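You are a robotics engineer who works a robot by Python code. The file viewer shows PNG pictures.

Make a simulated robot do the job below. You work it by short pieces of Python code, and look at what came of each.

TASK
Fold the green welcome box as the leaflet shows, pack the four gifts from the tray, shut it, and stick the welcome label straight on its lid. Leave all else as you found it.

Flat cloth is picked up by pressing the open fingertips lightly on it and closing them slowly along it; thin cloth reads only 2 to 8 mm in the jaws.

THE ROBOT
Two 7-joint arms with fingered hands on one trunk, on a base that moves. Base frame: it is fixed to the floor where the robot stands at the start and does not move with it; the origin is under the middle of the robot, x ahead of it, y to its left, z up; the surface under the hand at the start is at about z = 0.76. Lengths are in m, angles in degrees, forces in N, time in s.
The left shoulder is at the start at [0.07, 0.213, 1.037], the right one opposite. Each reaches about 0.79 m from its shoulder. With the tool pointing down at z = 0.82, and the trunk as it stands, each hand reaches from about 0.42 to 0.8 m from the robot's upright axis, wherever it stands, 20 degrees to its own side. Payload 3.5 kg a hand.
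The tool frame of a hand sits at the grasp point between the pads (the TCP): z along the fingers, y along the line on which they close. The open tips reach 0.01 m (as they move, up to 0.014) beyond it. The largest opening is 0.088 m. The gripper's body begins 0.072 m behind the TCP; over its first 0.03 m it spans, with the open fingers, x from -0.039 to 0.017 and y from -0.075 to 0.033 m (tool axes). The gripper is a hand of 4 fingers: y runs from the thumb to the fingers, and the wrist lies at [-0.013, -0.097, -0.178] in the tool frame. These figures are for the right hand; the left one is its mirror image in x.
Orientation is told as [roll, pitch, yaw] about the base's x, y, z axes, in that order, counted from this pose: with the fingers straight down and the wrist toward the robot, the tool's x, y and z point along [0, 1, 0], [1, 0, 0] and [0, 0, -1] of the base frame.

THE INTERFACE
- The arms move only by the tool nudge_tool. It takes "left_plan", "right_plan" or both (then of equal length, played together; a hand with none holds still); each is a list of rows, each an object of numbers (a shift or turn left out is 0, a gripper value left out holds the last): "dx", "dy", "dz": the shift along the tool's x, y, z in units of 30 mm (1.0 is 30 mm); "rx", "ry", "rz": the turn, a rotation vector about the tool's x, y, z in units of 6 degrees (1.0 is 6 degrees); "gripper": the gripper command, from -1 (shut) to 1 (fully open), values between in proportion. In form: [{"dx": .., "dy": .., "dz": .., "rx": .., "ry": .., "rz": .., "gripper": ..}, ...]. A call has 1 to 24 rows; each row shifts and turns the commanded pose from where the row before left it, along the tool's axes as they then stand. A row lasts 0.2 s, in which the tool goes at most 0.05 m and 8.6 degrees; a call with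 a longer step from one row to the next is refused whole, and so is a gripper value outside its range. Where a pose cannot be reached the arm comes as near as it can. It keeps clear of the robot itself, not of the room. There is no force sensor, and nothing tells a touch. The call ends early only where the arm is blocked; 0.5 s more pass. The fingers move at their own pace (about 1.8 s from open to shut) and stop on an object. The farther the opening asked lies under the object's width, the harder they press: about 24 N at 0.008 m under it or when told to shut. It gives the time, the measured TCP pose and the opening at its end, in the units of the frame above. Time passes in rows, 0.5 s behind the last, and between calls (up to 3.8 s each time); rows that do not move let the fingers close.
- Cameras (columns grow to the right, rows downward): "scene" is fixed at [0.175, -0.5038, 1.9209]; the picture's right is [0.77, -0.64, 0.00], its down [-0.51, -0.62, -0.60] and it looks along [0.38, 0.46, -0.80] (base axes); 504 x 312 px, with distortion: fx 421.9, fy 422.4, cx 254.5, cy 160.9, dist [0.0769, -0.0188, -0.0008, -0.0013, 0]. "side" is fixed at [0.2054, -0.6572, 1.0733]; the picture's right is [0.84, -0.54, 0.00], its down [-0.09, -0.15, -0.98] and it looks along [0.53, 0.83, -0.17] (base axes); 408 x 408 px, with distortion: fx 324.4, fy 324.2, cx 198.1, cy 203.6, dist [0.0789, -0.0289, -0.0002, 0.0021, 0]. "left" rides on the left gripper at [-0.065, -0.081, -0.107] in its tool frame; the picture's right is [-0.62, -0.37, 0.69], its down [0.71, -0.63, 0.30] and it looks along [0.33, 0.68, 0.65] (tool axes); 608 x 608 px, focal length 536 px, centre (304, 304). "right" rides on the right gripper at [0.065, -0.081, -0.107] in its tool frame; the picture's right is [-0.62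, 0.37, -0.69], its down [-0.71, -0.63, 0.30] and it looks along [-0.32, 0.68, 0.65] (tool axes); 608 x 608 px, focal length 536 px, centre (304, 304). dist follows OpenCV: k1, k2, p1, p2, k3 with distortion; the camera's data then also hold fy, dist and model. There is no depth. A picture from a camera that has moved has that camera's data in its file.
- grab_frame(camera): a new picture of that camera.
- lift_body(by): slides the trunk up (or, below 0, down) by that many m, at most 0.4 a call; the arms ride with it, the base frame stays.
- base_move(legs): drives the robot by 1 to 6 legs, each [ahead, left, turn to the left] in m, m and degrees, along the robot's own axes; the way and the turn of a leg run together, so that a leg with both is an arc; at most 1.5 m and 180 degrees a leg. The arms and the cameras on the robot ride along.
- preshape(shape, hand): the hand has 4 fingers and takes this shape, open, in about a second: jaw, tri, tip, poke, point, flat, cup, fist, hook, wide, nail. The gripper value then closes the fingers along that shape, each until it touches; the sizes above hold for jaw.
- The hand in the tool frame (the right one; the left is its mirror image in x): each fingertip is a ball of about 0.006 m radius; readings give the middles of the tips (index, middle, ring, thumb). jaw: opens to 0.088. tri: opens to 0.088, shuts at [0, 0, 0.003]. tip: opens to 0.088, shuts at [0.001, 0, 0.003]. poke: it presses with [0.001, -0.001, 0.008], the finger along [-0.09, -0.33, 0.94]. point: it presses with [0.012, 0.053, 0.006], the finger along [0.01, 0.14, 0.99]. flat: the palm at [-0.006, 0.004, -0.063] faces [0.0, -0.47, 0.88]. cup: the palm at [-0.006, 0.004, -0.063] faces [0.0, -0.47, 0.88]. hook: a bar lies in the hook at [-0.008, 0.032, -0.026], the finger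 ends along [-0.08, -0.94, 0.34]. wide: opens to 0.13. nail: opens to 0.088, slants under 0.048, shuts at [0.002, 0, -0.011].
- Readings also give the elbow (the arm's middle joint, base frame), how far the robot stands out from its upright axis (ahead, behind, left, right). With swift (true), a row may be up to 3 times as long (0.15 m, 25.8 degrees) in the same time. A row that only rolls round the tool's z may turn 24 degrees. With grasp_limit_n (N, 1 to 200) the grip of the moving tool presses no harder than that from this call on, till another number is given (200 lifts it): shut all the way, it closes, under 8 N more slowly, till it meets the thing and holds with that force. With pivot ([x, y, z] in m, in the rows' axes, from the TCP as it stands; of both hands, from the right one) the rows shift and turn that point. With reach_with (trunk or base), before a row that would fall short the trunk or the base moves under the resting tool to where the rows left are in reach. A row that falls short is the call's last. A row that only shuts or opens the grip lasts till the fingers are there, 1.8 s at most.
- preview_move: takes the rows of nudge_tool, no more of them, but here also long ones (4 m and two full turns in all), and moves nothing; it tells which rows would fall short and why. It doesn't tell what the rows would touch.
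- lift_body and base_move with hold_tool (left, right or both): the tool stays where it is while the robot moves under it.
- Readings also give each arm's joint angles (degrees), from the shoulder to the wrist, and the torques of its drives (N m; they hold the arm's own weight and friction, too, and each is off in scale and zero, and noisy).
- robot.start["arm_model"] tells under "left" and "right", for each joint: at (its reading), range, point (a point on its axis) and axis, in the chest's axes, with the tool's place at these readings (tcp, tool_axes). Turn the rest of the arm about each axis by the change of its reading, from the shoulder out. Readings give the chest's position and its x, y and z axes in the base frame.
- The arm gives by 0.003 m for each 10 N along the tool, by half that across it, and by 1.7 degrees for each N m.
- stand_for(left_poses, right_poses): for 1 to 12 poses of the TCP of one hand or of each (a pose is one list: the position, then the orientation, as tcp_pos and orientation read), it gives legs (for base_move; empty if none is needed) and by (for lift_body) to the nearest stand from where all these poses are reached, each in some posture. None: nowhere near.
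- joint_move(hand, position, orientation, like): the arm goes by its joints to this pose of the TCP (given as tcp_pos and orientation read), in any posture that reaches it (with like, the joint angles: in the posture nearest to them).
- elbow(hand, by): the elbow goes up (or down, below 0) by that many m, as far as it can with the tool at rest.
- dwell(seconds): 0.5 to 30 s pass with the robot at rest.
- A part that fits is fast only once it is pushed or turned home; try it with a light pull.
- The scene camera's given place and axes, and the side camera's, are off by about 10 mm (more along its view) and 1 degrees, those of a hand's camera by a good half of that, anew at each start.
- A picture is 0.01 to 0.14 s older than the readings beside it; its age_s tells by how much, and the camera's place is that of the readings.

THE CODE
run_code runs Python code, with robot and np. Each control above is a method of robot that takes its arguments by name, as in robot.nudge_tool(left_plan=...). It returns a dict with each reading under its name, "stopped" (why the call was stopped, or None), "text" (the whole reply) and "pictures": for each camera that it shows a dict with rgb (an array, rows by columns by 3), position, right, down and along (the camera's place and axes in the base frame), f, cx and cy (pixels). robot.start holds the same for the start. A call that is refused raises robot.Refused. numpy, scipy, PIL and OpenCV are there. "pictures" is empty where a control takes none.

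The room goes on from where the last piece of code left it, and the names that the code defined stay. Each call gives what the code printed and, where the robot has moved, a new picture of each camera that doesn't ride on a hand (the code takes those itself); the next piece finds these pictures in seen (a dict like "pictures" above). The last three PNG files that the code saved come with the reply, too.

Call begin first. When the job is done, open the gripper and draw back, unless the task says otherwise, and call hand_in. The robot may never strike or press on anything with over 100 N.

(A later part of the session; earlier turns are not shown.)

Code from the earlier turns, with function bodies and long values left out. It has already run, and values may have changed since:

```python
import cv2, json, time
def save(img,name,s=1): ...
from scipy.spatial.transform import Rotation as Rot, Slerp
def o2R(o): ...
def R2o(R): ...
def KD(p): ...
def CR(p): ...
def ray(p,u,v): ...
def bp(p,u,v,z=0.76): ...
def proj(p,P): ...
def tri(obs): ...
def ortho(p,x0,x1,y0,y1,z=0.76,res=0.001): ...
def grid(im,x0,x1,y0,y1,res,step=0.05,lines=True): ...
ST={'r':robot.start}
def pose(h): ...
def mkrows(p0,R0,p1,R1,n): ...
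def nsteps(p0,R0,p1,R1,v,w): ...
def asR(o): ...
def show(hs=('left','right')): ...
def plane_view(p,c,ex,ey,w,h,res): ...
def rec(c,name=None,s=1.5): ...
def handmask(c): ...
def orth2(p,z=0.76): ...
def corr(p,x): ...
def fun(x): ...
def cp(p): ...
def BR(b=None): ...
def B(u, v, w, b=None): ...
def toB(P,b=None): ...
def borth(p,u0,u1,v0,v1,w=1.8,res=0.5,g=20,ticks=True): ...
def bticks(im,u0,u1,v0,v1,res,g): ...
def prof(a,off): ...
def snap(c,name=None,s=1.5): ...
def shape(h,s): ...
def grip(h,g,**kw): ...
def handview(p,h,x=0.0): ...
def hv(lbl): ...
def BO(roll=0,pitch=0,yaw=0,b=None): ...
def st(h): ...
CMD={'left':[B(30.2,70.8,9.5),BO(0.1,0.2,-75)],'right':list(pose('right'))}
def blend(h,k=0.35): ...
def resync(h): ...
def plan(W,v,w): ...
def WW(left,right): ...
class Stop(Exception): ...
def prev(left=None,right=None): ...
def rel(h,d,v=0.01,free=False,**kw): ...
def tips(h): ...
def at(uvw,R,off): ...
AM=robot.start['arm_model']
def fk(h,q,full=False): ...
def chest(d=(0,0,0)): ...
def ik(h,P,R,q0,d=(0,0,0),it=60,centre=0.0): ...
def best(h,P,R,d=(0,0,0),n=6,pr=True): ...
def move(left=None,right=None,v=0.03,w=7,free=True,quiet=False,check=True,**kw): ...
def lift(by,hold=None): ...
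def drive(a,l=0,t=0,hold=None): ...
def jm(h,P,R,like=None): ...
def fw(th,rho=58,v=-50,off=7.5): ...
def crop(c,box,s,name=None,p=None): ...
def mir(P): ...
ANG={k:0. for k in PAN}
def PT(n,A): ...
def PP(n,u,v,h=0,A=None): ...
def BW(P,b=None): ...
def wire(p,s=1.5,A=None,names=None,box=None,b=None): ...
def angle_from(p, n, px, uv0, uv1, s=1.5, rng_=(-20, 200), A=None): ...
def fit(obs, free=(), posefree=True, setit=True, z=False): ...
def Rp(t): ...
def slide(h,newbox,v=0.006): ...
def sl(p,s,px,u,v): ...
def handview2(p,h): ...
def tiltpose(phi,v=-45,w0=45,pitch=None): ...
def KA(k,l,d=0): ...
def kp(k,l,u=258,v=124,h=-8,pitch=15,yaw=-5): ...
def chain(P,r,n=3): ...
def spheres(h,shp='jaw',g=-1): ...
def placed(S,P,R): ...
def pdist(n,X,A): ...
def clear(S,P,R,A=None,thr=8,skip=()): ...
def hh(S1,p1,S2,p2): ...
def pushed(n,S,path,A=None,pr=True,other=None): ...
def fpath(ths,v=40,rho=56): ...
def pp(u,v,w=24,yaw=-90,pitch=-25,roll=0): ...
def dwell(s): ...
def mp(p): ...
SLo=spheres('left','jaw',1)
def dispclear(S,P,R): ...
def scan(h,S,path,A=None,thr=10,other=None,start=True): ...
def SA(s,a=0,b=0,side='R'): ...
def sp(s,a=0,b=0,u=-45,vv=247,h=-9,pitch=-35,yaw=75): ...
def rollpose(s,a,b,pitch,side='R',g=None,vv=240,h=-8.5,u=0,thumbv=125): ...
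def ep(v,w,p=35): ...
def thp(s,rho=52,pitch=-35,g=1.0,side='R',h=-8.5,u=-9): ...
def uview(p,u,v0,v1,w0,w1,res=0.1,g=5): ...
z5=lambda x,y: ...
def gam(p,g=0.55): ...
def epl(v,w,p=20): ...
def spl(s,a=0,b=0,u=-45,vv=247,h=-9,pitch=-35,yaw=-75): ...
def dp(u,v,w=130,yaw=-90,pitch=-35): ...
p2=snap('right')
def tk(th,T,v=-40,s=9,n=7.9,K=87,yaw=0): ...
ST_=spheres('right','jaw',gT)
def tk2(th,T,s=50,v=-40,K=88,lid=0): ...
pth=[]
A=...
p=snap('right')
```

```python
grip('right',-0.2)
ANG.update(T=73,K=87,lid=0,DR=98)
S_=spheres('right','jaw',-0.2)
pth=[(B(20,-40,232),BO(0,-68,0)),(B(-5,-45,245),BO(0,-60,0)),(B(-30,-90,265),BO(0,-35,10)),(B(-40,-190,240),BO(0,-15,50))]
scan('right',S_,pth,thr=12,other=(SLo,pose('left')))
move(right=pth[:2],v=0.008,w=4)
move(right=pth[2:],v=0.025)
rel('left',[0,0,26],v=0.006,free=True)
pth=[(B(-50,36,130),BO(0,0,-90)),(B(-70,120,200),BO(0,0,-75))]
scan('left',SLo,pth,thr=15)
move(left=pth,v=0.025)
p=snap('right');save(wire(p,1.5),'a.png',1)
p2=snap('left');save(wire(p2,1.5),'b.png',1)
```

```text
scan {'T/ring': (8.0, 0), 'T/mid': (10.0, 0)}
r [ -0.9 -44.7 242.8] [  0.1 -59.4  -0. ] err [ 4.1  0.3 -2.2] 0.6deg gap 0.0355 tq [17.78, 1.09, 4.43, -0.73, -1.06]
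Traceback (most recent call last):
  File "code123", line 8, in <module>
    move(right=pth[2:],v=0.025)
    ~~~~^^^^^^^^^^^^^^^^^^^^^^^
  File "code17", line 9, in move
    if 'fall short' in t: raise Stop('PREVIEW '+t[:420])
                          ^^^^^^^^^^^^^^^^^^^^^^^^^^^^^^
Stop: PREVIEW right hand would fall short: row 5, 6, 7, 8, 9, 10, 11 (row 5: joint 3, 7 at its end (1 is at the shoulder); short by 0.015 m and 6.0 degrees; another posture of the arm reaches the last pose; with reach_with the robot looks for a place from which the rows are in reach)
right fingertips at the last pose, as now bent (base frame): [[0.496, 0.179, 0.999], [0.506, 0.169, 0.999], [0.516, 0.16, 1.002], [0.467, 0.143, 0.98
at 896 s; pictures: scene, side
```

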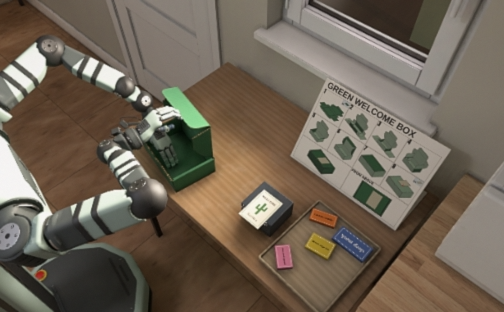

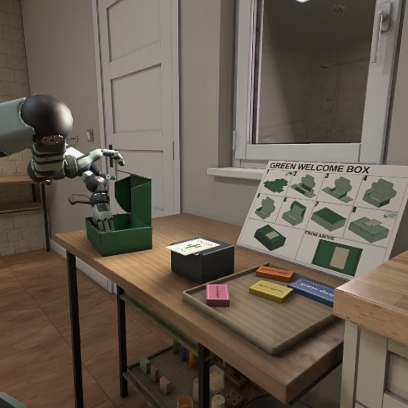

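```python
print(ST['r']['right_joint angles'],ST['r']['right_elbow'])
for pth in ([(B(-5,-120,260),BO(0,-55,15)),(B(0,-200,250),BO(0,-35,45)),(B(-20,-220,230),BO(0,-15,60))],
            [(B(-5,-60,290),BO(0,-55,20)),(B(0,-180,280),BO(0,-45,50)),(B(-20,-220,230),BO(0,-15,60))],
            [(B(0,-200,260),BO(0,-60,0)),(B(40,-260,250),BO(0,-30,10))]):
    scan('right',S_,pth,thr=12,other=(SLo,pose('left')))
    prev(right=pth)
```

```text
[110.7, 27.1, 62.3, 128.3, -7.2, 98.6, -72.7] [0.3112, 0.0317, 1.1237]
scan {}
every row is in reach
right fingertips at the last pose, as now bent (base frame): [[0.509, 0.15, 0.989], [0.522, 0.141, 0.989], [0.533, 0.134, 0.992], [0.488, 0.109, 0.978]]
scan {}
every row is in reach
right fingertips at the last pose, as now bent (base frame): [[0.509, 0.15, 0.989], [0.522, 0.141, 0.989], [0.533, 0.134, 0.992], [0.488, 0.109, 0.978]]
scan {}
every row is in reach
right fingertips at the last pose, as now bent (base frame): [[0.578, 0.09, 1.015], [0.58, 0.076, 1.015], [0.581, 0.063, 1.018], [0.538, 0.081, 0.992]]
at 899 s; pictures: scene, side
```

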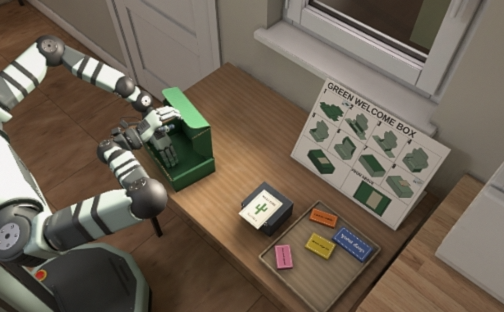

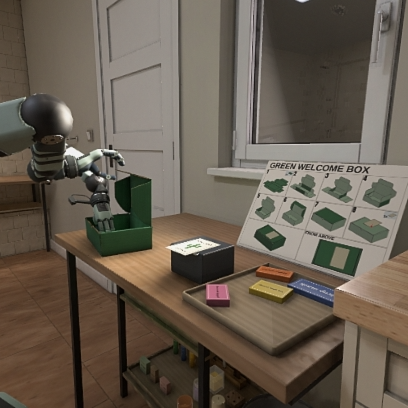

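```python
move(right=[(B(-8,-120,262),BO(0,-55,15)),(B(0,-200,250),BO(0,-35,45)),(B(-20,-220,230),BO(0,-15,60))],v=0.025,w=5)
rel('left',[0,0,26],v=0.006,free=True)
pth=[(B(-50,36,130),BO(0,0,-90)),(B(-70,120,200),BO(0,0,-75))]
scan('left',SLo,pth,thr=15)
move(left=pth,v=0.025)
p=snap('right');save(wire(p,1.5),'a.png',1)
p2=snap('left');save(wire(p2,1.5),'b.png',1)
```

```text
r [ -20.9 -217.4  226.9] [  0.3 -15.2  59.5] err [-0.9  2.6 -3.1] 0.6deg gap 0.0355 tq [17.4, -2.01, -0.21, -3.86, -1.07]
l [-40.8  36.1  19.3] [ -0.2   0.  -90. ] err [ 1.6  0.7 -2. ] 0.2deg gap 0.0804 tq [10.15, 1.15, 3.49, -2.74, -1.08]
scan {'base/mid': (9.0, 0), 'table/mid': (12.0, 0), 'IL/thumb': (14.0, 0), 'sL/thumb': (14.0, 0)}
l [-69.6 119.9 201.5] [ -0.2   0.  -75. ] err [ 0.4 -0.1  1.5] 0.2deg gap 0.0804 tq [8.33, -0.81, 3.32, -3.57, -0.97]
at 913 s; pictures: scene, side, a.png, b.png
```

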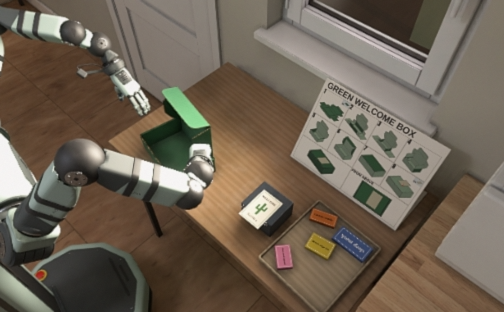

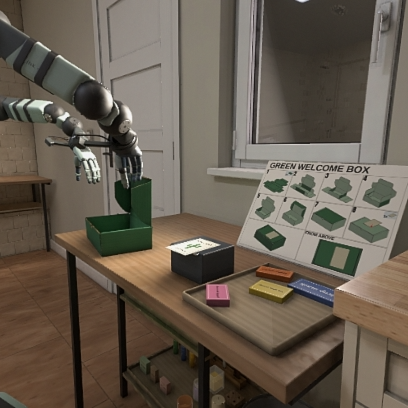

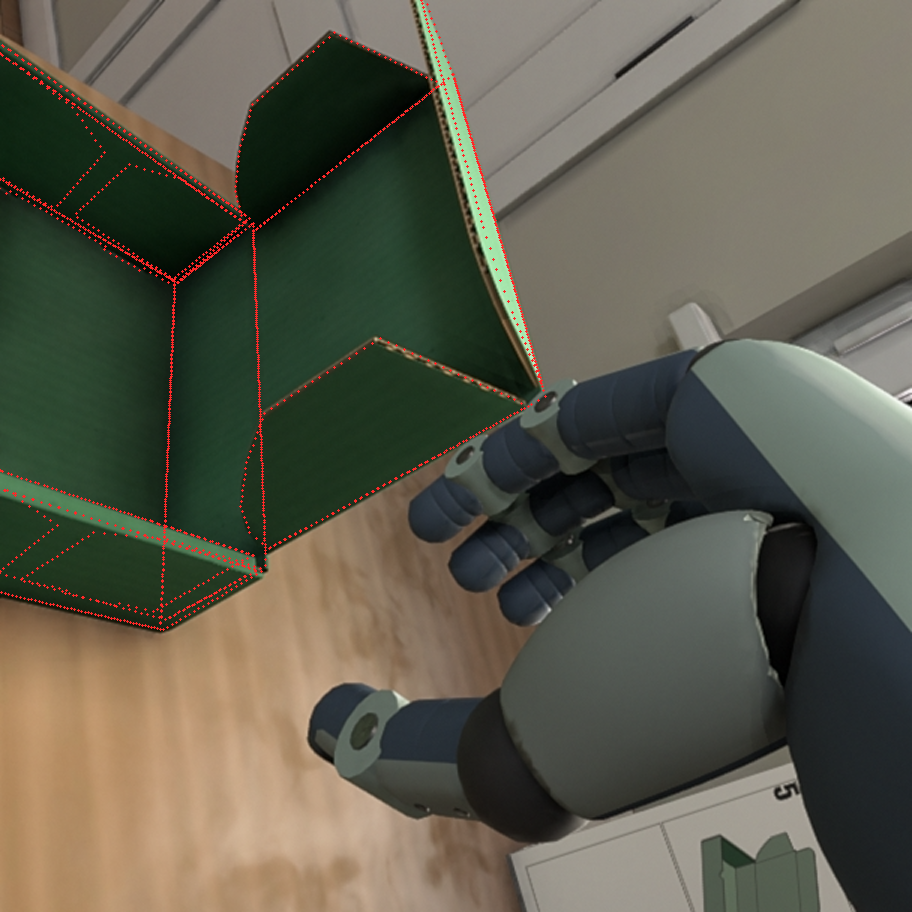

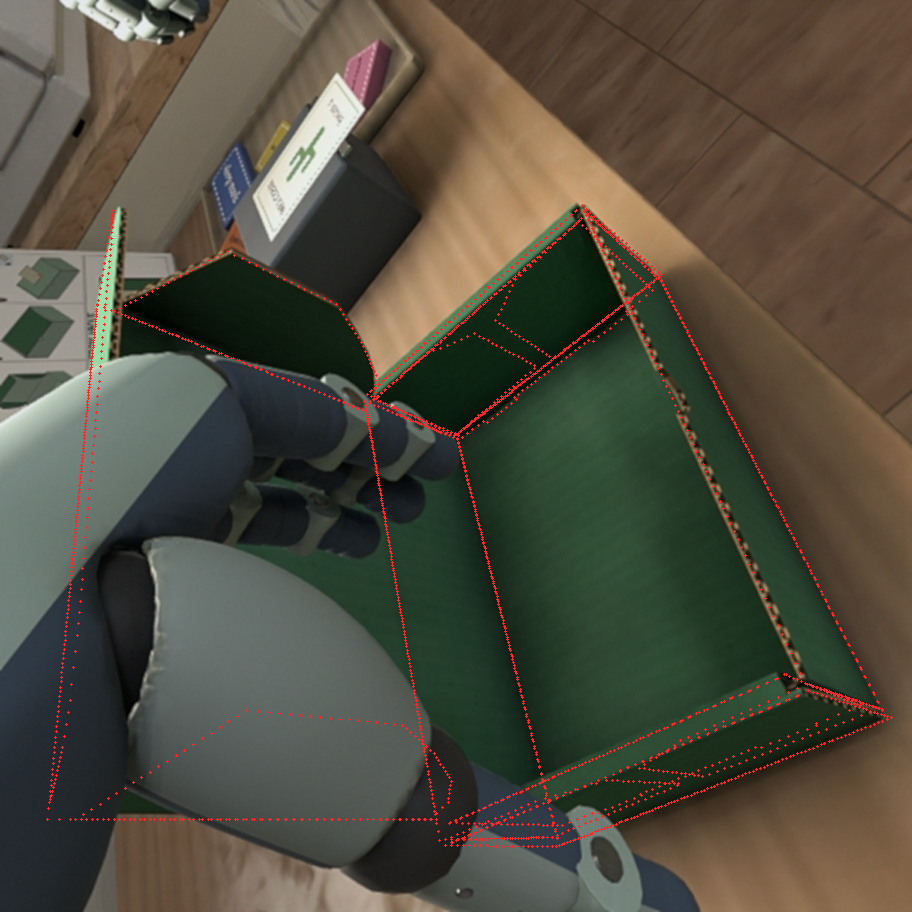

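```python
def P6(P,R): return list(map(float,P))+list(map(float,R2o(R)))
poses=[P6([0.75,-0.25,0.78],o2R([0,0,0])),P6([0.75,-0.14,0.78],o2R([0,0,0])),P6([0.57,-0.15,0.78],o2R([0,0,0])),P6(B(0,35,15),BO(0,0,0)),P6(B(0,-55,15),BO(0,0,0)),P6(B(-10,35,130),BO(0,0,0))]
r=robot.stand_for(right_poses=poses);print(r['text'][:500])
```

```text
legs: [[0.15, -0.15, 0.0], [0.0, 0.0, 30.0]]
by: 0.0
at 915 s; pictures: scene, side
```

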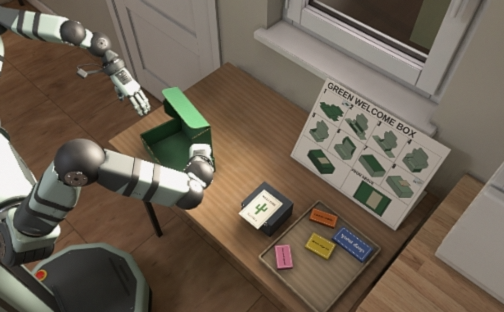

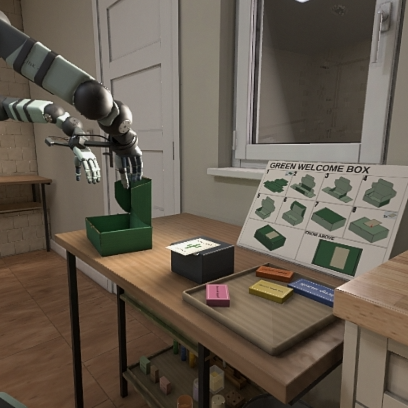

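```python
tg={'blue':([0.75,-0.26,0.78],o2R([0,0,0])),'orange':([0.75,-0.14,0.78],o2R([0,0,20])),'pink':([0.57,-0.15,0.78],o2R([0,0,-30])),'pink2':([0.57,-0.15,0.78],o2R([0,0,60])),'boxL':(B(0,35,15),BO()),'boxR':(B(0,-55,15),BO()),'boxUp':(B(-15,35,120),BO())}
c0=np.array(ST['r']['chest position'])
for bx,by in [(0.05,0.2),(0.08,0.15),(0.05,0.1),(0.1,0.08)]:
    d=(bx-c0[0],by-c0[1],0)
    print(bx,by,{k:(lambda o:round(o[0][0]) if o else None)(best('right',np.array(P),R,d,n=4,pr=False)) for k,(P,R) in tg.items()})
```

```text
0.05 0.2 {'blue': None, 'orange': None, 'pink': 41, 'pink2': 56, 'boxL': None, 'boxR': 13, 'boxUp': None}
0.08 0.15 {'blue': 34, 'orange': 41, 'pink': 33, 'pink2': 45, 'boxL': None, 'boxR': None, 'boxUp': None}
0.05 0.1 {'blue': 9, 'orange': 25, 'pink': 36, 'pink2': 43, 'boxL': None, 'boxR': None, 'boxUp': None}
0.1 0.08 {'blue': 50, 'orange': 34, 'pink': 29, 'pink2': 42, 'boxL': None, 'boxR': None, 'boxUp': None}
at 915 s; pictures: none, as the robot has not moved
```

```python
def margins(h,tg,bx,by,hd,cz=None,n=4):
    r0=ST['r'];r=dict(r0);Rc=Rot.from_euler('z',hd,degrees=True).as_matrix()
    r['chest axes']=Rc.T.tolist();r['chest position']=[bx,by,cz or r0['chest position'][2]];ST['r']=r
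    try: out={k:(lambda o:round(o[0][0]) if o else None)(best(h,np.array(P),R,n=n,pr=False)) for k,(P,R) in tg.items()}
    finally: ST['r']=r0
    print(bx,by,hd,cz,out)
for a in [(0.08,0.2,20),(0.08,0.2,30),(0.05,0.25,25),(0.06,0.15,35),(0.06,0.25,35),(0.05,0.35,0),(0.03,0.42,0)]: margins('right',tg,*a)
```

```text
0.08 0.2 20 None {'blue': 45, 'orange': 42, 'pink': 16, 'pink2': 26, 'boxL': 8, 'boxR': 17, 'boxUp': 9}
0.08 0.2 30 None {'blue': 36, 'orange': 35, 'pink': 14, 'pink2': 22, 'boxL': 15, 'boxR': 20, 'boxUp': 17}
0.05 0.25 25 None {'blue': 29, 'orange': 43, 'pink': 27, 'pink2': 21, 'boxL': 20, 'boxR': 21, 'boxUp': 22}
0.06 0.15 35 None {'blue': 36, 'orange': 34, 'pink': 12, 'pink2': 24, 'boxL': 15, 'boxR': 24, 'boxUp': 16}
0.06 0.25 35 None {'blue': 26, 'orange': 37, 'pink': 25, 'pink2': 7, 'boxL': 25, 'boxR': 10, 'boxUp': 22}
0.05 0.35 0 None {'blue': None, 'orange': None, 'pink': 38, 'pink2': 36, 'boxL': 15, 'boxR': 29, 'boxUp': 17}
0.03 0.42 0 None {'blue': None, 'orange': None, 'pink': 47, 'pink2': None, 'boxL': 27, 'boxR': 30, 'boxUp': 26}
at 915 s; pictures: none, as the robot has not moved
```

```python
move(right=(np.array([0.54,0.0,0.98]),o2R([0,0,30])),left=(B(-70,200,220),BO(0,0,-60)),v=0.03)
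x,y,hd=ST['r']['robot x, y, heading'];d=Rot.from_euler('z',-hd,degrees=True).apply([0.05-x,0.25-y,0])
drive(d[0],d[1],0,hold='both')
drive(0,0,25-ST['r']['robot x, y, heading'][2],hold='right')
print(pose('left')[0],pose('right')[0],ST['r']['right_joint angles'])
```

```text
l [-71.3 198.3 219.2] [ -0.1   0.2 -60.2] err [-1.3 -1.7 -0.8] 0.3deg gap 0.0804 tq [6.72, -3.84, 3.61, -3.47, -0.99]
r [  26.4 -342.8  219.8] [ 0.3  0.1 34.1] err [-1.5  1.1 -1.7] 0.3deg gap 0.0355 tq [19.38, -2.94, -0.19, -5.0, -0.64]
drive [0.0496, 0.251, -3.5] None []
drive [0.0496, 0.2475, 24.6] None []
[0.289  0.7182 0.9783] [ 0.5364 -0.0007  0.9785] [170.3, 5.6, -67.5, 125.0, -46.6, -23.6, -43.7]
at 927 s; pictures: scene, side
```

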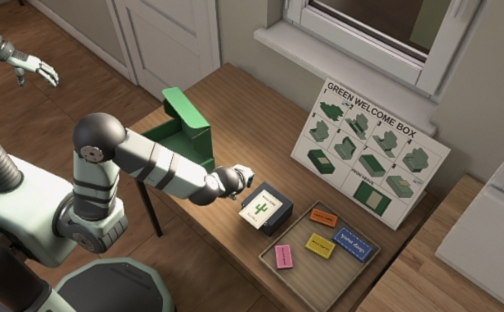

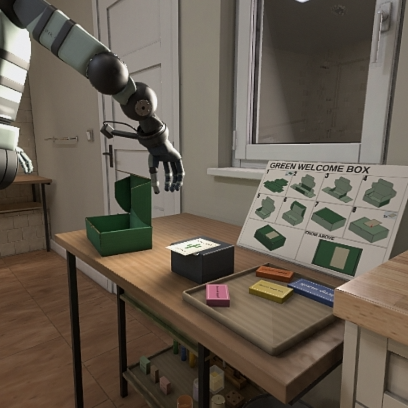

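```python
V1=(np.array([0.62,-0.22,0.95]),o2R([0,15,5]))
best('right',*V1,n=8);print()
best('right',*pose('right'),n=8);print()
for k in ['blue','pink','boxL','boxUp']: print(k);best('right',np.array(tg[k][0]),tg[k][1],n=8)
prev(right=[V1])
```

```text
r margin 22 [148.  38. -76.  65. -58. -39.  -6.] elbow [ 0.4  -0.05  1.22]
   r margin 5 [-22. 142. 114.  72. -34. -46. -22.] elbow [ 0.37 -0.06  1.24]

   r margin 15 [155.   1. -79. 124. -68. -19. -39.] elbow [0.33 0.11 1.31]

blue
   r margin 28 [104.  68.   6.  30.  -9. -39. -39.] elbow [ 0.42 -0.12  1.04]
   r margin 26 [100.  70.  30.  28.  15. -38. -64.] elbow [ 0.42 -0.12  1.04]
pink
   r margin 27 [118.  18. -67. 117. -42.  25.  13.] elbow [0.47 0.08 1.16]
   r margin 24 [ 78. 110.  93. 115.  60.  31. -36.] elbow [ 0.25 -0.21  1.06]
boxL
   r margin 19 [120.  -4.  43. 105.  61.   9.  41.] elbow [0.42 0.23 1.17]
   r margin 1 [  46.   20.  116.  108.  -32.  114. -126.] elbow [0.43 0.1  0.86]
boxUp
   r margin 22 [137.  -1.  48. 110.  62.  -5.  39.] elbow [0.38 0.2  1.25]
every row is in reach
right fingertips at the last pose, as now bent (base frame): [[0.641, -0.215, 0.941], [0.643, -0.23, 0.941], [0.646, -0.242, 0.944], [0.597, -0.224, 0.954]]
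at 929 s; pictures: scene, side
```

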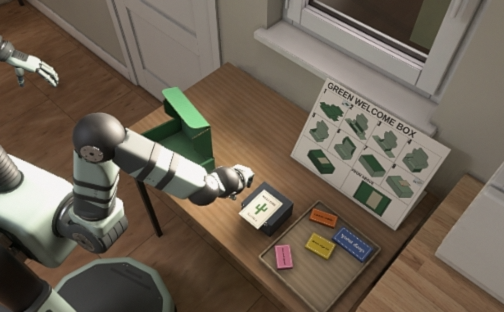

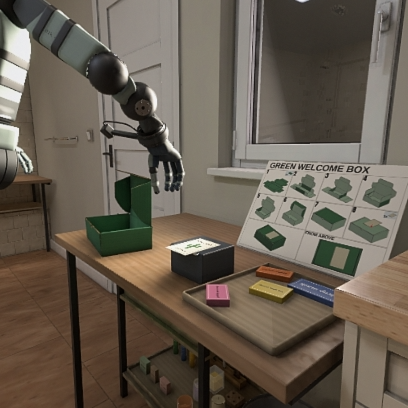

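```python
grip('right',1)
move(right=V1,v=0.03)
g1=snap('right','a.png',1.5)
move(right=(np.array([0.66,-0.29,0.93]),o2R([0,15,25])),v=0.03)
g2=snap('right','b.png',1.5)
print(ST['r']['right_joint angles'])
```

```text
r [ 125.9 -561.3  190.2] [ 0.  15.1  9.4] err [ 2.3 -3.7 -1.3] 0.2deg gap 0.0807 tq [9.31, -7.94, -0.97, -4.92, -0.29]
r [ 167.2 -626.3  170.8] [-0.  15.4 29.1] err [-1.4 -1.8 -0.7] 0.4deg gap 0.0807 tq [10.59, -7.11, 1.02, -5.04, -0.61]
[129.1, 66.4, -15.8, 13.7, 0.8, -83.2, -68.4]
at 941 s; pictures: scene, side, a.png, b.png
```

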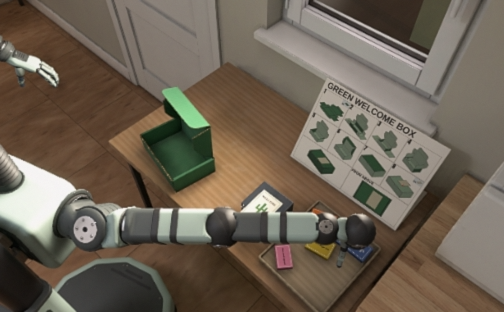

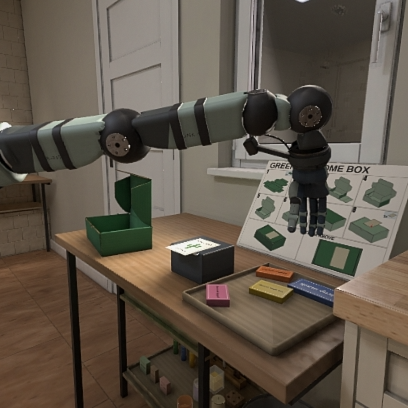

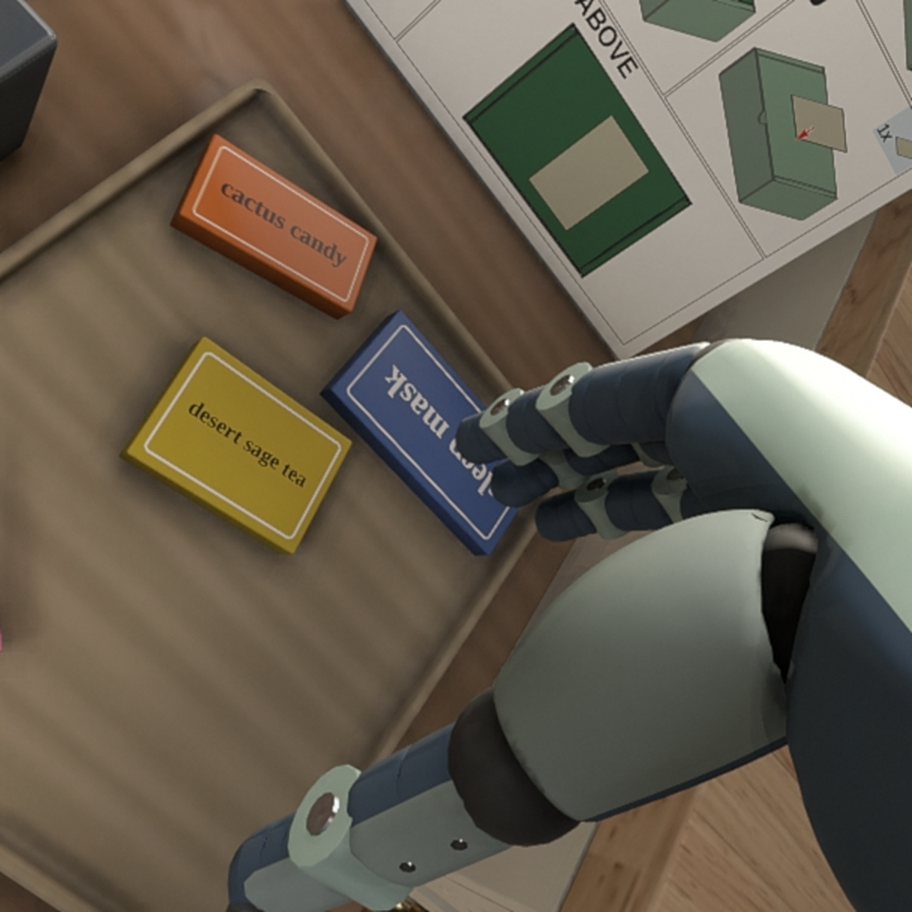

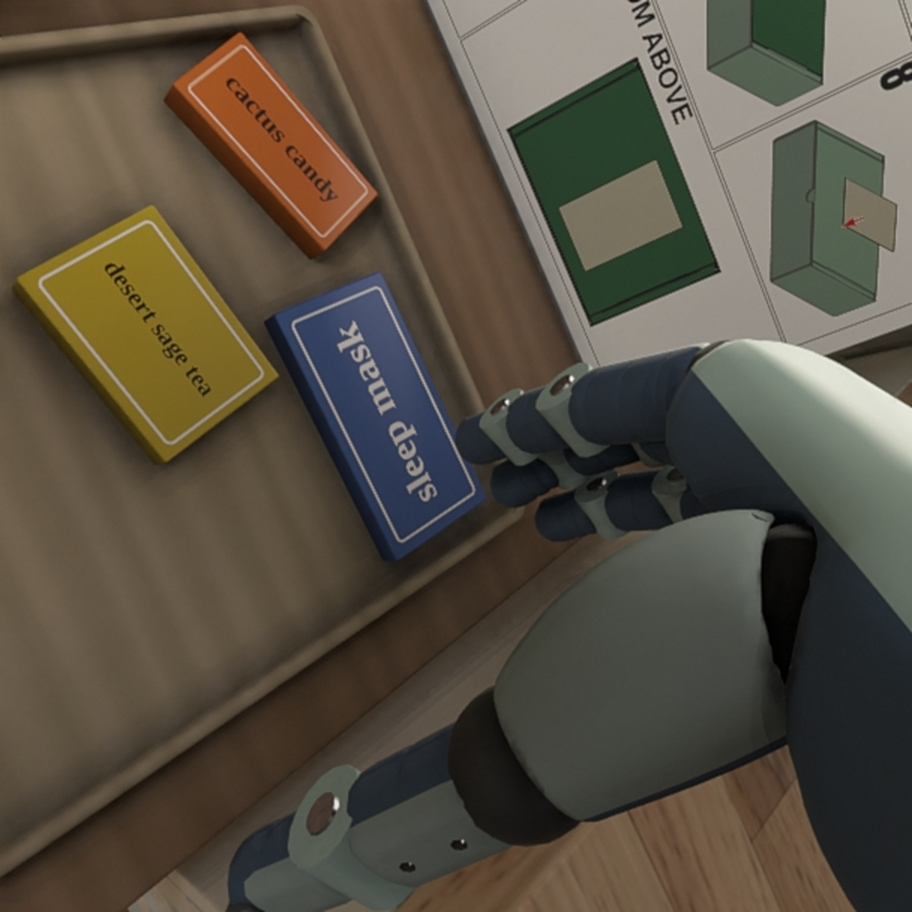

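```python
move(right=(np.array([0.53,-0.20,0.92]),o2R([0,10,15])),v=0.03)
g3=snap('right','a.png',1.5)
move(right=(np.array([0.52,-0.14,0.93]),o2R([0,0,25])),v=0.03)
g4=snap('right','b.png',1.5)
print(ST['r']['right_joint angles'])
```

```text
Traceback (most recent call last):
  File "code133", line 2, in <module>
    move(right=(np.array([0.53,-0.20,0.92]),o2R([0,10,15])),v=0.03)
    ~~~~^^^^^^^^^^^^^^^^^^^^^^^^^^^^^^^^^^^^^^^^^^^^^^^^^^^^^^^^^^^
  File "code17", line 9, in move
    if 'fall short' in t: raise Stop('PREVIEW '+t[:420])
                          ^^^^^^^^^^^^^^^^^^^^^^^^^^^^^^
Stop: PREVIEW right hand would fall short: row 3, 4, 5, 6 (row 3: joint 1, 5 at its end (1 is at the shoulder); short by 0.014 m and 1.0 degrees; another posture of the arm reaches the last pose; with reach_with the robot looks for a place from which the rows are in reach)
right fingertips at the last pose, as now bent (base frame): [[0.575, -0.181, 0.91], [0.58, -0.196, 0.909], [0.585, -0.209, 0.912], [0.483, -0.212, 0.928]]
at 943 s; pictures: scene, side
```

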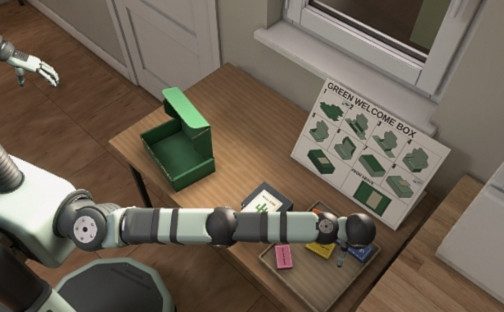

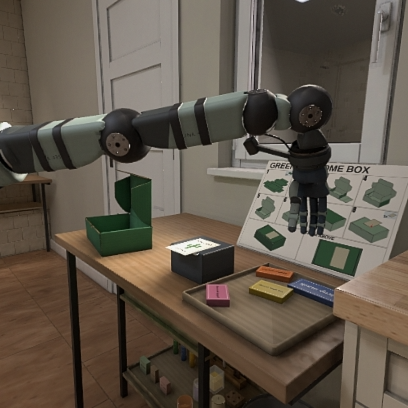

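```python
def T2(a,b,p1=None,p2=None,s=1.5):
    f=lambda x:(np.array(x)+.5)/s-.5
    X,e=tri([(p1 or g1,*f(a)),(p2 or g2,*f(b))]);return X,e
C={'orange':[((217,135),(240,33)),((377,238),(377,193)),((349,313),(322,250)),((180,209),(173,88))],
   'yellow':[((204,338),(154,206)),((352,444),(277,375)),((291,550),(167,459)),((127,451),(20,278))],
   'blue':[((400,311),(381,273)),((487,552),(398,556)),((330,390),(275,318))]}
for k,v in C.items():
    X=[T2(*c) for c in v];print(k)
    for x,e in X: print('  ',x.round(4),e)
    X=np.array([x for x,e in X]);print('  edges',np.linalg.norm(np.roll(X,-1,0)-X,axis=1).round(4))
V3=(np.array([0.53,-0.20,0.92]),o2R([0,10,15]));best('right',*V3,n=10)
```

```text
orange
   [ 0.7564 -0.0988  0.7776] [0.0002, 0.0002]
   [ 0.7939 -0.1678  0.7776] [0.0001, 0.0001]
   [ 0.7596 -0.1863  0.7756] [0.0, 0.0]
   [ 0.7267 -0.1144  0.7686] [0.0009, 0.0009]
  edges [0.0785 0.039  0.0795 0.0347]
yellow
   [ 0.6991 -0.1596  0.7751] [0.0004, 0.0004]
   [ 0.7201 -0.2295  0.7791] [0.0001, 0.0001]
   [ 0.6724 -0.2462  0.7724] [0.0002, 0.0002]
   [ 0.6484 -0.176   0.7737] [0.0004, 0.0004]
  edges [0.0732 0.051  0.0742 0.0533]
blue
   [ 0.7849 -0.2001  0.7732] [0.0003, 0.0003]
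   [ 0.7454 -0.3135  0.7744] [0.0003, 0.0003]
   [ 0.732  -0.2074  0.7704] [0.0001, 0.0001]
  edges [0.1201 0.107  0.0535]
   r margin 19 [151.  30. -89.  95. -64. -24. -34.] elbow [ 0.38 -0.03  1.25]
   r margin 13 [ 33. 134. 124.  99.  38. -33. -80.] elbow [ 0.21 -0.16  1.21]
at 943 s; pictures: none, as the robot has not moved
```

```python
ims=[grid(ortho(g,0.60,0.86,-0.37,-0.06,z=0.7755,res=0.0005),0.60,0.86,-0.37,-0.06,0.0005,0.02,False) for g in (g1,g2)]
save(np.hstack(ims),'a.png',1)
# leaflet figure, rectified from its outer corners
def rect(p,pts,W=700,H=460,m=30):
    src=(np.array(pts,np.float32)+.5)/1.5-.5;dst=np.float32([[m,m],[m+W,m],[m+W,m+H],[m,m+H]])
    return cv2.warpPerspective(p['rgb'],cv2.getPerspectiveTransform(src,dst),(W+2*m,H+2*m),flags=cv2.INTER_CUBIC)
save(np.hstack([rect(g1,[(574,23),(691,203),(584,276),(464,118)]),rect(g2,[(637,58),(720,271),(590,325),(507,130)])]),'b.png',1)
```

```text
at 943 s; pictures: a.png, b.png
```

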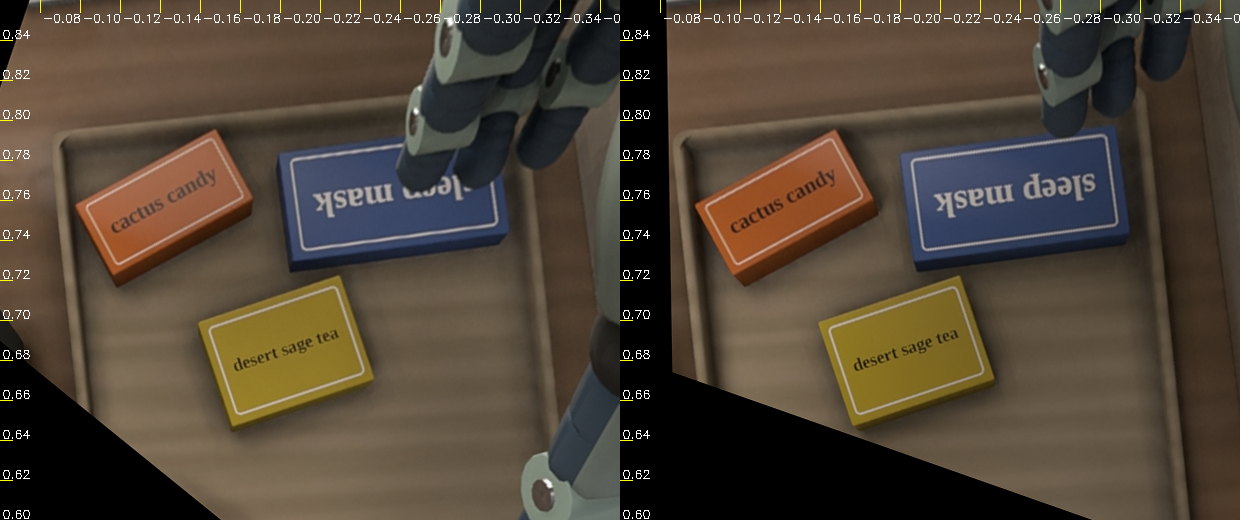

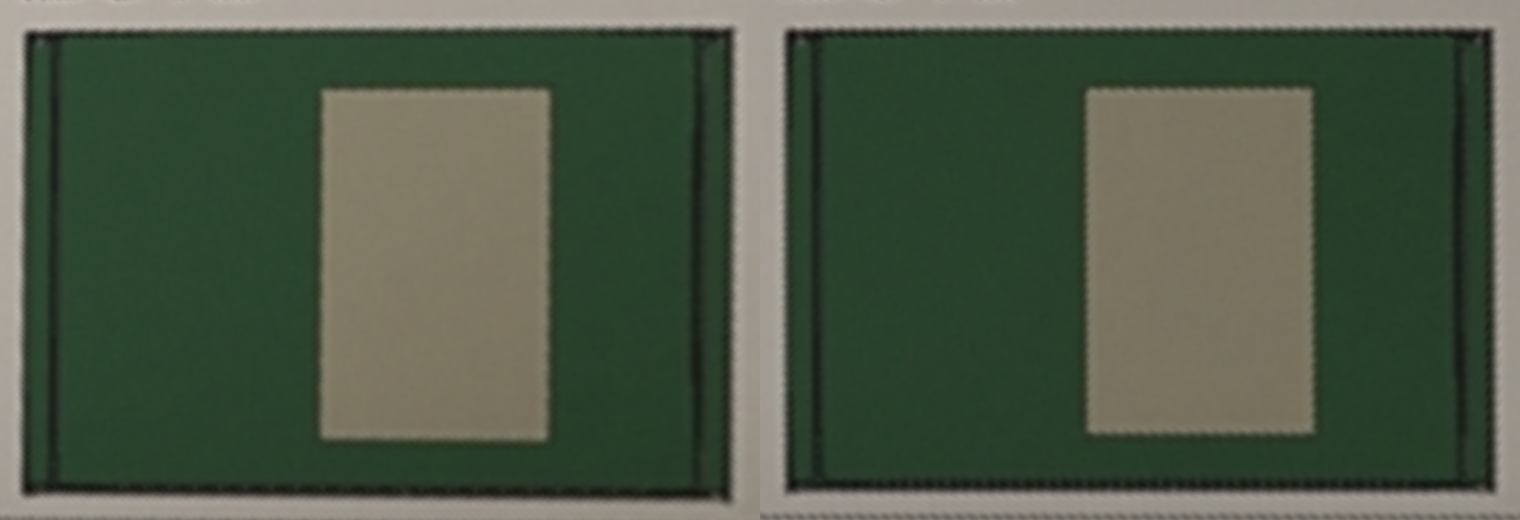

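```python
print(T2((259,86),(303,12)))
save(grid(ortho(g2,0.72,0.83,-0.34,-0.08,z=0.772,res=0.0002),0.72,0.83,-0.34,-0.08,0.0002,0.01,False),'a.png',1)
crop('side',(170,240,360,340),6,'b.png')
print(g1['position'],g2['position'])
```

```text
(array([ 0.7892, -0.0895,  0.776 ]), [0.0001, 0.0001])
[ 0.5645 -0.1605  1.0781] [ 0.5828 -0.2516  1.0585]
at 945 s; pictures: a.png, b.png
```

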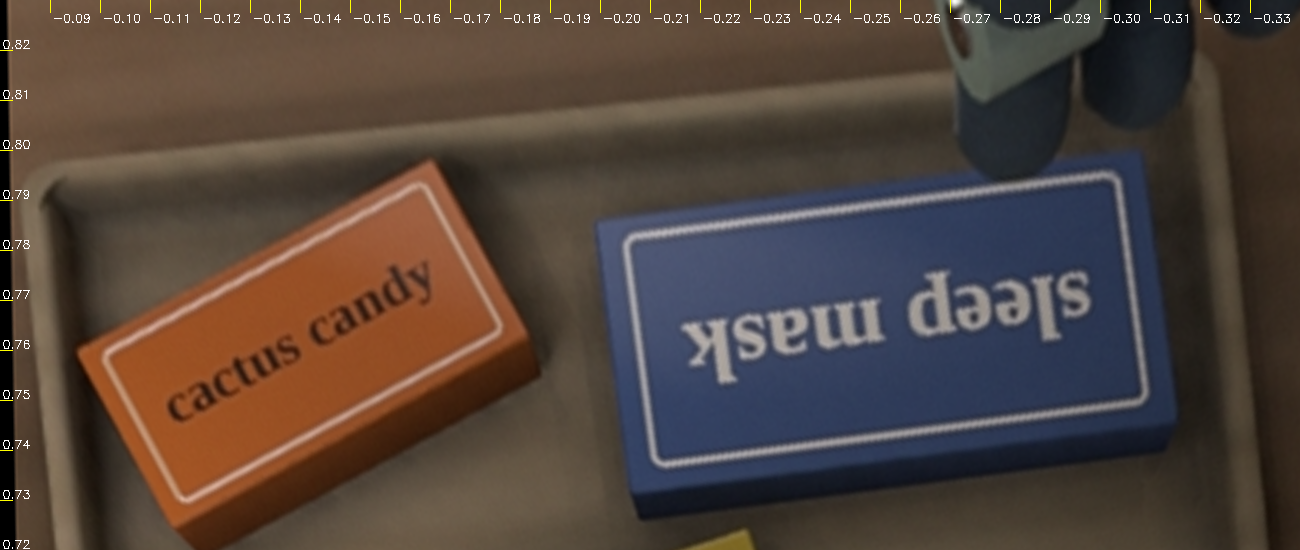

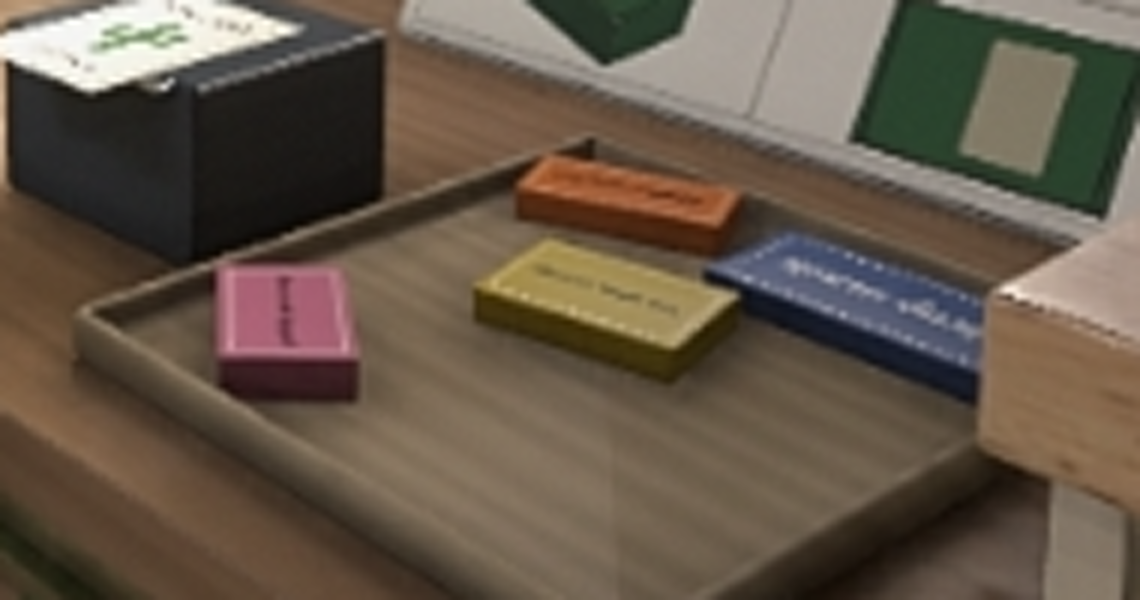

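```python
def settle(h,P,tol=0.0008,n=2):
    for i in range(n):
        e=np.array(P)-pose(h)[0]
        if np.linalg.norm(e)<tol or np.linalg.norm(e)>0.008: break
        r=robot.nudge_tool(**{h+'_plan':[dict(zip(('dx','dy','dz'),map(float,CMD[h][1].T@e/0.03)))]});ST['r']=r
        CMD[h][0]=CMD[h][0]+e
    print('settled',((pose(h)[0]-P)*1000).round(1))
def wt(h):
    P,R=pose(h);return P+np.array(ST['r'][h+'_fingertips'])@R.T
def dots(p,pts,s=1.5,col=(255,0,0),im=None):
    im=cv2.resize(p['rgb'],None,fx=s,fy=s,interpolation=cv2.INTER_CUBIC) if im is None else im
    for q in proj(p,np.array(pts)): cv2.circle(im,(int((q[0]+.5)*s),int((q[1]+.5)*s)),2,col,-1)
    return im
def gbox(c,yaw,L,W,z):
    R=Rot.from_euler('z',yaw,degrees=True).as_matrix()
    return np.array([np.array([c[0],c[1],z])+R@[a*W/2,b*L/2,0] for a,b in ((1,1),(1,-1),(-1,-1),(-1,1))])
G={'blue':((0.764,-0.2575),7.0,0.108,0.054,0.774),'yellow':((0.685,-0.2032),18.2,0.0737,0.0544,0.775),'orange':((0.7585,-0.142),28.2,0.079,0.039,0.777)}
grip('right',0.6,grasp_limit_n=10)
Rb=o2R([0,0,6.5]);Pb=np.array([0.764,-0.2575,0.80])+Rb@[0.004,-0.0047,0]
move(right=[(Pb+[0,0,0.06],Rb),(Pb,Rb)],v=0.02);settle('right',Pb)
print(ST['r']['right_joint angles'],ST['r']['right_fingertips'],ST['r']['right_joint torques'])
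p=snap('right');save(dots(p,gbox(*G['blue'])),'a.png',1)
```

```text
Traceback (most recent call last):
  File "code137", line 21, in <module>
    move(right=[(Pb+[0,0,0.06],Rb),(Pb,Rb)],v=0.02);settle('right',Pb)
    ~~~~^^^^^^^^^^^^^^^^^^^^^^^^^^^^^^^^^^^^^^^^^^^
  File "code17", line 9, in move
    if 'fall short' in t: raise Stop('PREVIEW '+t[:420])
                          ^^^^^^^^^^^^^^^^^^^^^^^^^^^^^^
Stop: PREVIEW right hand would fall short: row 11 (row 11: the arm is stretched; short by 0.011 m and 0.0 degrees; the last pose is in reach with the trunk moved by -0.05 m; with reach_with the robot looks for a place from which the rows are in reach)
right fingertips at the last pose, as now bent (base frame): [[0.8, -0.243, 0.798], [0.801, -0.257, 0.798], [0.804, -0.271, 0.801], [0.718, -0.258, 0.799]]
at 949 s; pictures: scene, side
```

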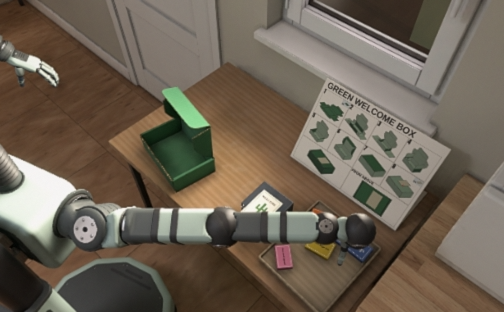

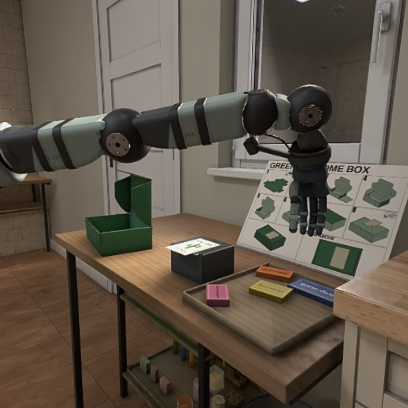

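```python
def goto(x1,y1,h1=None,hold=None):
    x,y,hd=ST['r']['robot x, y, heading'];d=Rot.from_euler('z',-hd,degrees=True).apply([x1-x,y1-y,0])
    if np.linalg.norm(d)>0.005: drive(d[0],d[1],0,hold=hold)
    if h1 is not None and abs(h1-ST['r']['robot x, y, heading'][2])>1.5: drive(0,0,h1-ST['r']['robot x, y, heading'][2],hold=hold)
move(right=(Pb+[-0.02,0,0.07],Rb),v=0.02)
goto(0.09,0.19,hold='right')
move(right=[(Pb+[0,0,0.04],Rb),(Pb,Rb)],v=0.02);settle('right',Pb)
print(ST['r']['right_joint angles'],ST['r']['right_fingertips'],ST['r']['right_joint torques'])
p=snap('right');save(dots(p,gbox(*G['blue'])),'a.png',1)
```

```text
r [ 247.3 -584.2  113.1] [-0.1 -0.1 10.8] err [ 2.6 -1.3  1.6] 0.2deg gap 0.0695 tq [11.59, -7.29, 1.87, -4.67, -1.07]
drive [0.0888, 0.192, 24.6] None []
r [ 262.3 -580.8   43.3] [-0.1 -0.1 10.8] err [-2.3  0.7  1.8] 0.2deg gap 0.0695 tq [10.85, -9.07, 2.53, -4.0, -0.96]
settled [-0.2  0.2 -0.6]
[151.4, 65.5, -26.8, 66.1, 0.9, -24.2, -53.8] [[0.0053, 0.0409, 0.003], [-0.0095, 0.0411, 0.0022], [-0.0233, 0.0423, 0.0001], [-0.0005, -0.0428, 0.0023]] [10.89, -9.37, 2.59, -3.85, -1.12, 0.33, -0.02]
at 959 s; pictures: scene, side, a.png
```

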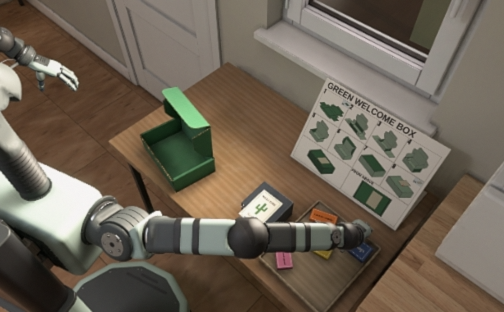

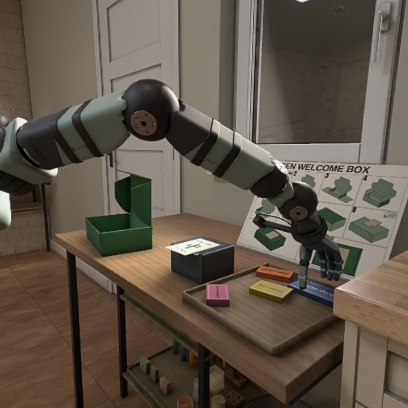

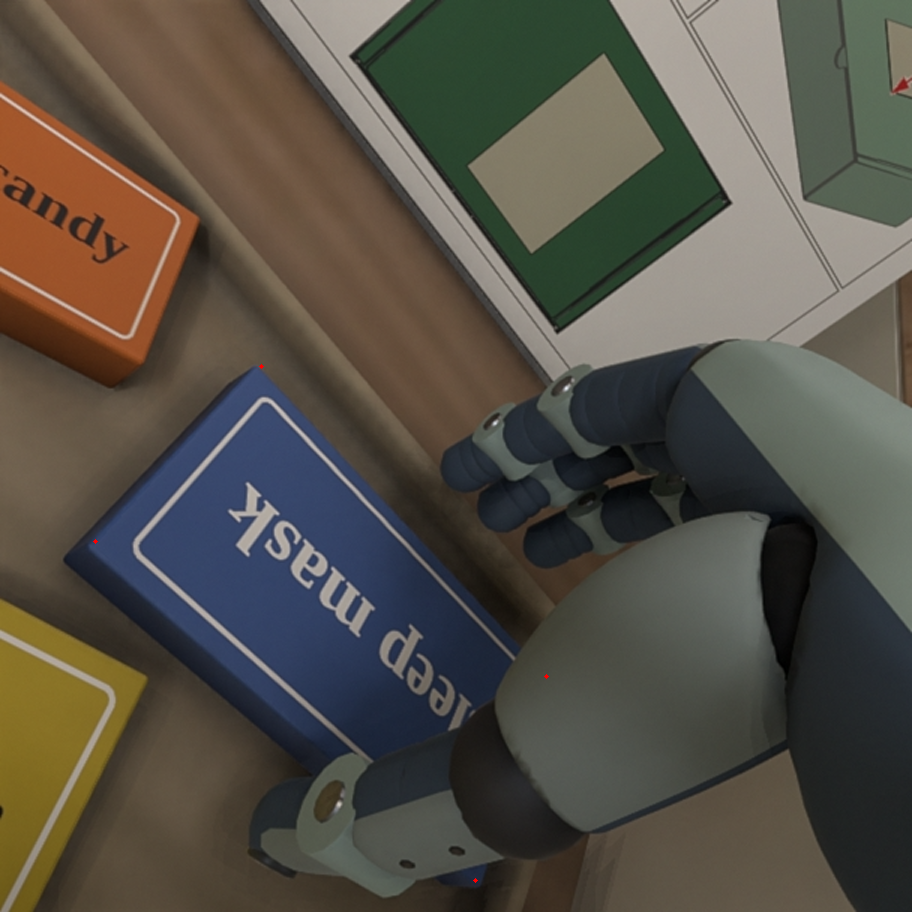

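```python
def dw(h,d,v=0.004): return move(**{h:(CMD[h][0]+np.array(d,float)/1000,None)},v=v,free=False)
P1=np.array([0.764,-0.2575,0.786])+Rb@[0.004,-0.0069,0]
dw('right',(P1-pose('right')[0])*1000);settle('right',P1)
dw('right',[0,0,-8],v=0.003);print(pose('right')[0]-P1,ST['r']['right_fingertips'],ST['r']['right_joint torques'])
p=snap('right');save(dots(p,gbox(*G['blue'])),'a.png',1)
```

```text
r [ 261.9 -580.7   29.7] [-0.1 -0.1 10.8] err [-0.2  1.6  1. ] 0.1deg gap 0.0695 tq [9.94, -8.1, 2.55, -3.91, -0.93]
settled [ 1.6  0.9 -0.2]
r [ 262.8 -580.8   17.9] [-0.1 -0.1 10.8] err [-0.2  1.3 -1.4] 0.1deg gap 0.0689 tq [10.18, -8.39, 2.42, -3.57, -1.06]
[ 0.0004  0.001  -0.0096] [[0.0053, 0.0409, 0.003], [-0.0086, 0.0398, 0.003], [-0.0233, 0.0423, 0.0001], [-0.0005, -0.0428, 0.0023]] [10.18, -8.39, 2.42, -3.57, -1.06, 0.29, 0.06]
at 965 s; pictures: scene, side, a.png
```

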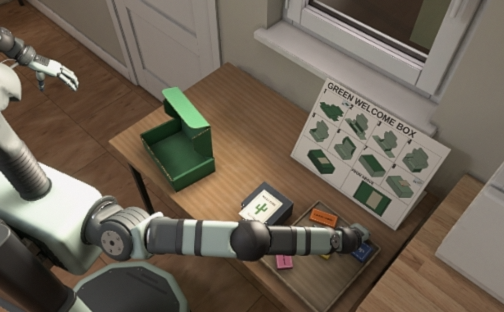

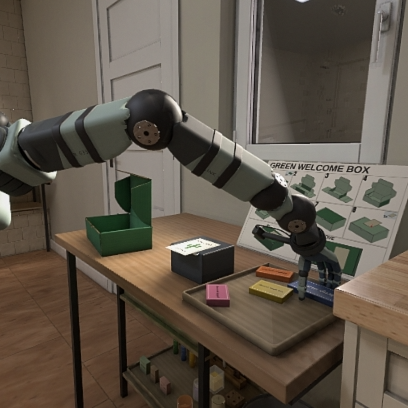

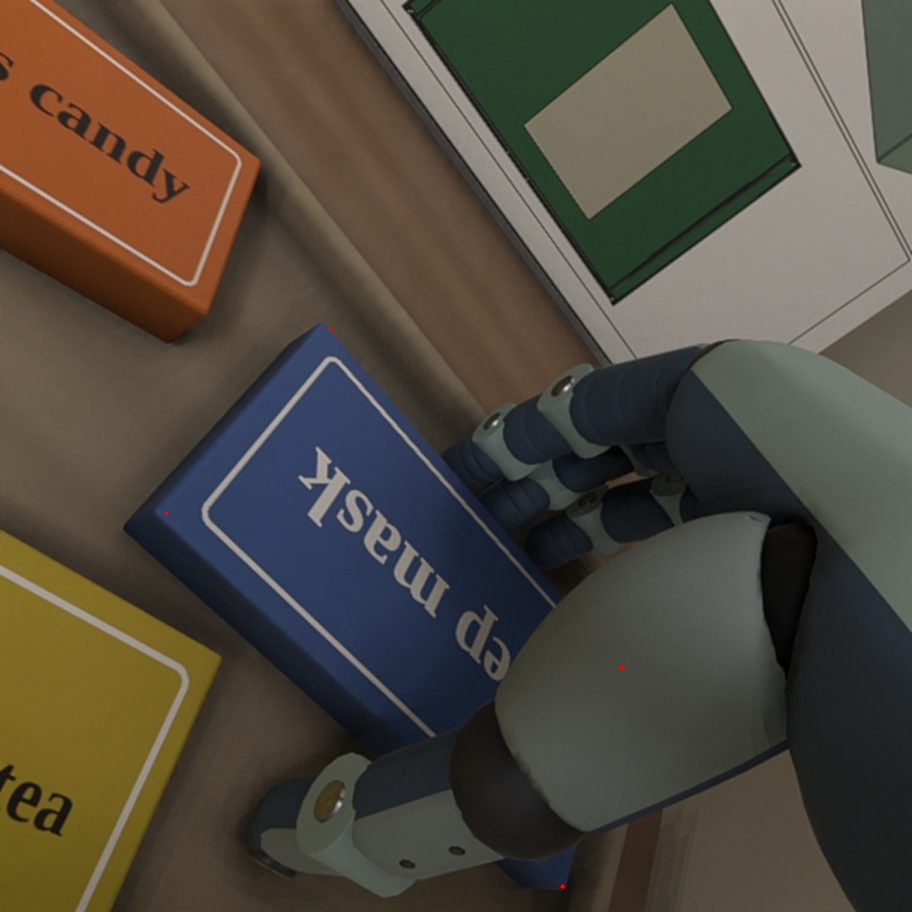

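```python
dw('right',[-1.5,0,-4],v=0.002);print(pose('right')[0],ST['r']['right_joint torques'])
grip('right',-1,grasp_limit_n=8);dwell(1);st('right');print(ST['r']['right_finger_gap'],pose('right')[0])
zg=pose('right')[0][2]
dw('right',[0,0,25],v=0.006);print(ST['r']['right_finger_gap'])
p=snap('right','a.png',1.5)
crop('side',(250,240,370,330),6,'b.png')
```

```text
r [ 261.4 -580.9   18.2] [-0.1 -0.6 10.9] err [-0.1  1.3  2.9] 0.6deg gap 0.0696 tq [10.07, -7.36, 2.21, -3.03, -1.06]
[ 0.7557 -0.2533  0.7767] [10.07, -7.36, 2.21, -3.03, -1.06, 0.3, 0.02]
r [ 262.2 -579.9   16.7] [ 0.  -0.2 10.8] tips [[5.6, 30.1, 3.8], [-8.8, 31.0, 3.9], [-23.1, 32.4, -0.1], [-0.1, -32.4, 2.8]] tq [8.87, -7.23, 1.87, -3.7, -0.66, 0.2, -0.07]
0.0513 [ 0.7566 -0.2523  0.7752]
r [ 262.5 -581.3   40. ] [ 0.  -0.2 10.8] err [ 1.   0.9 -0.3] 0.2deg gap 0.0513 tq [10.13, -9.2, 2.35, -4.51, -1.01]
0.0513
at 972 s; pictures: scene, side, a.png, b.png
```

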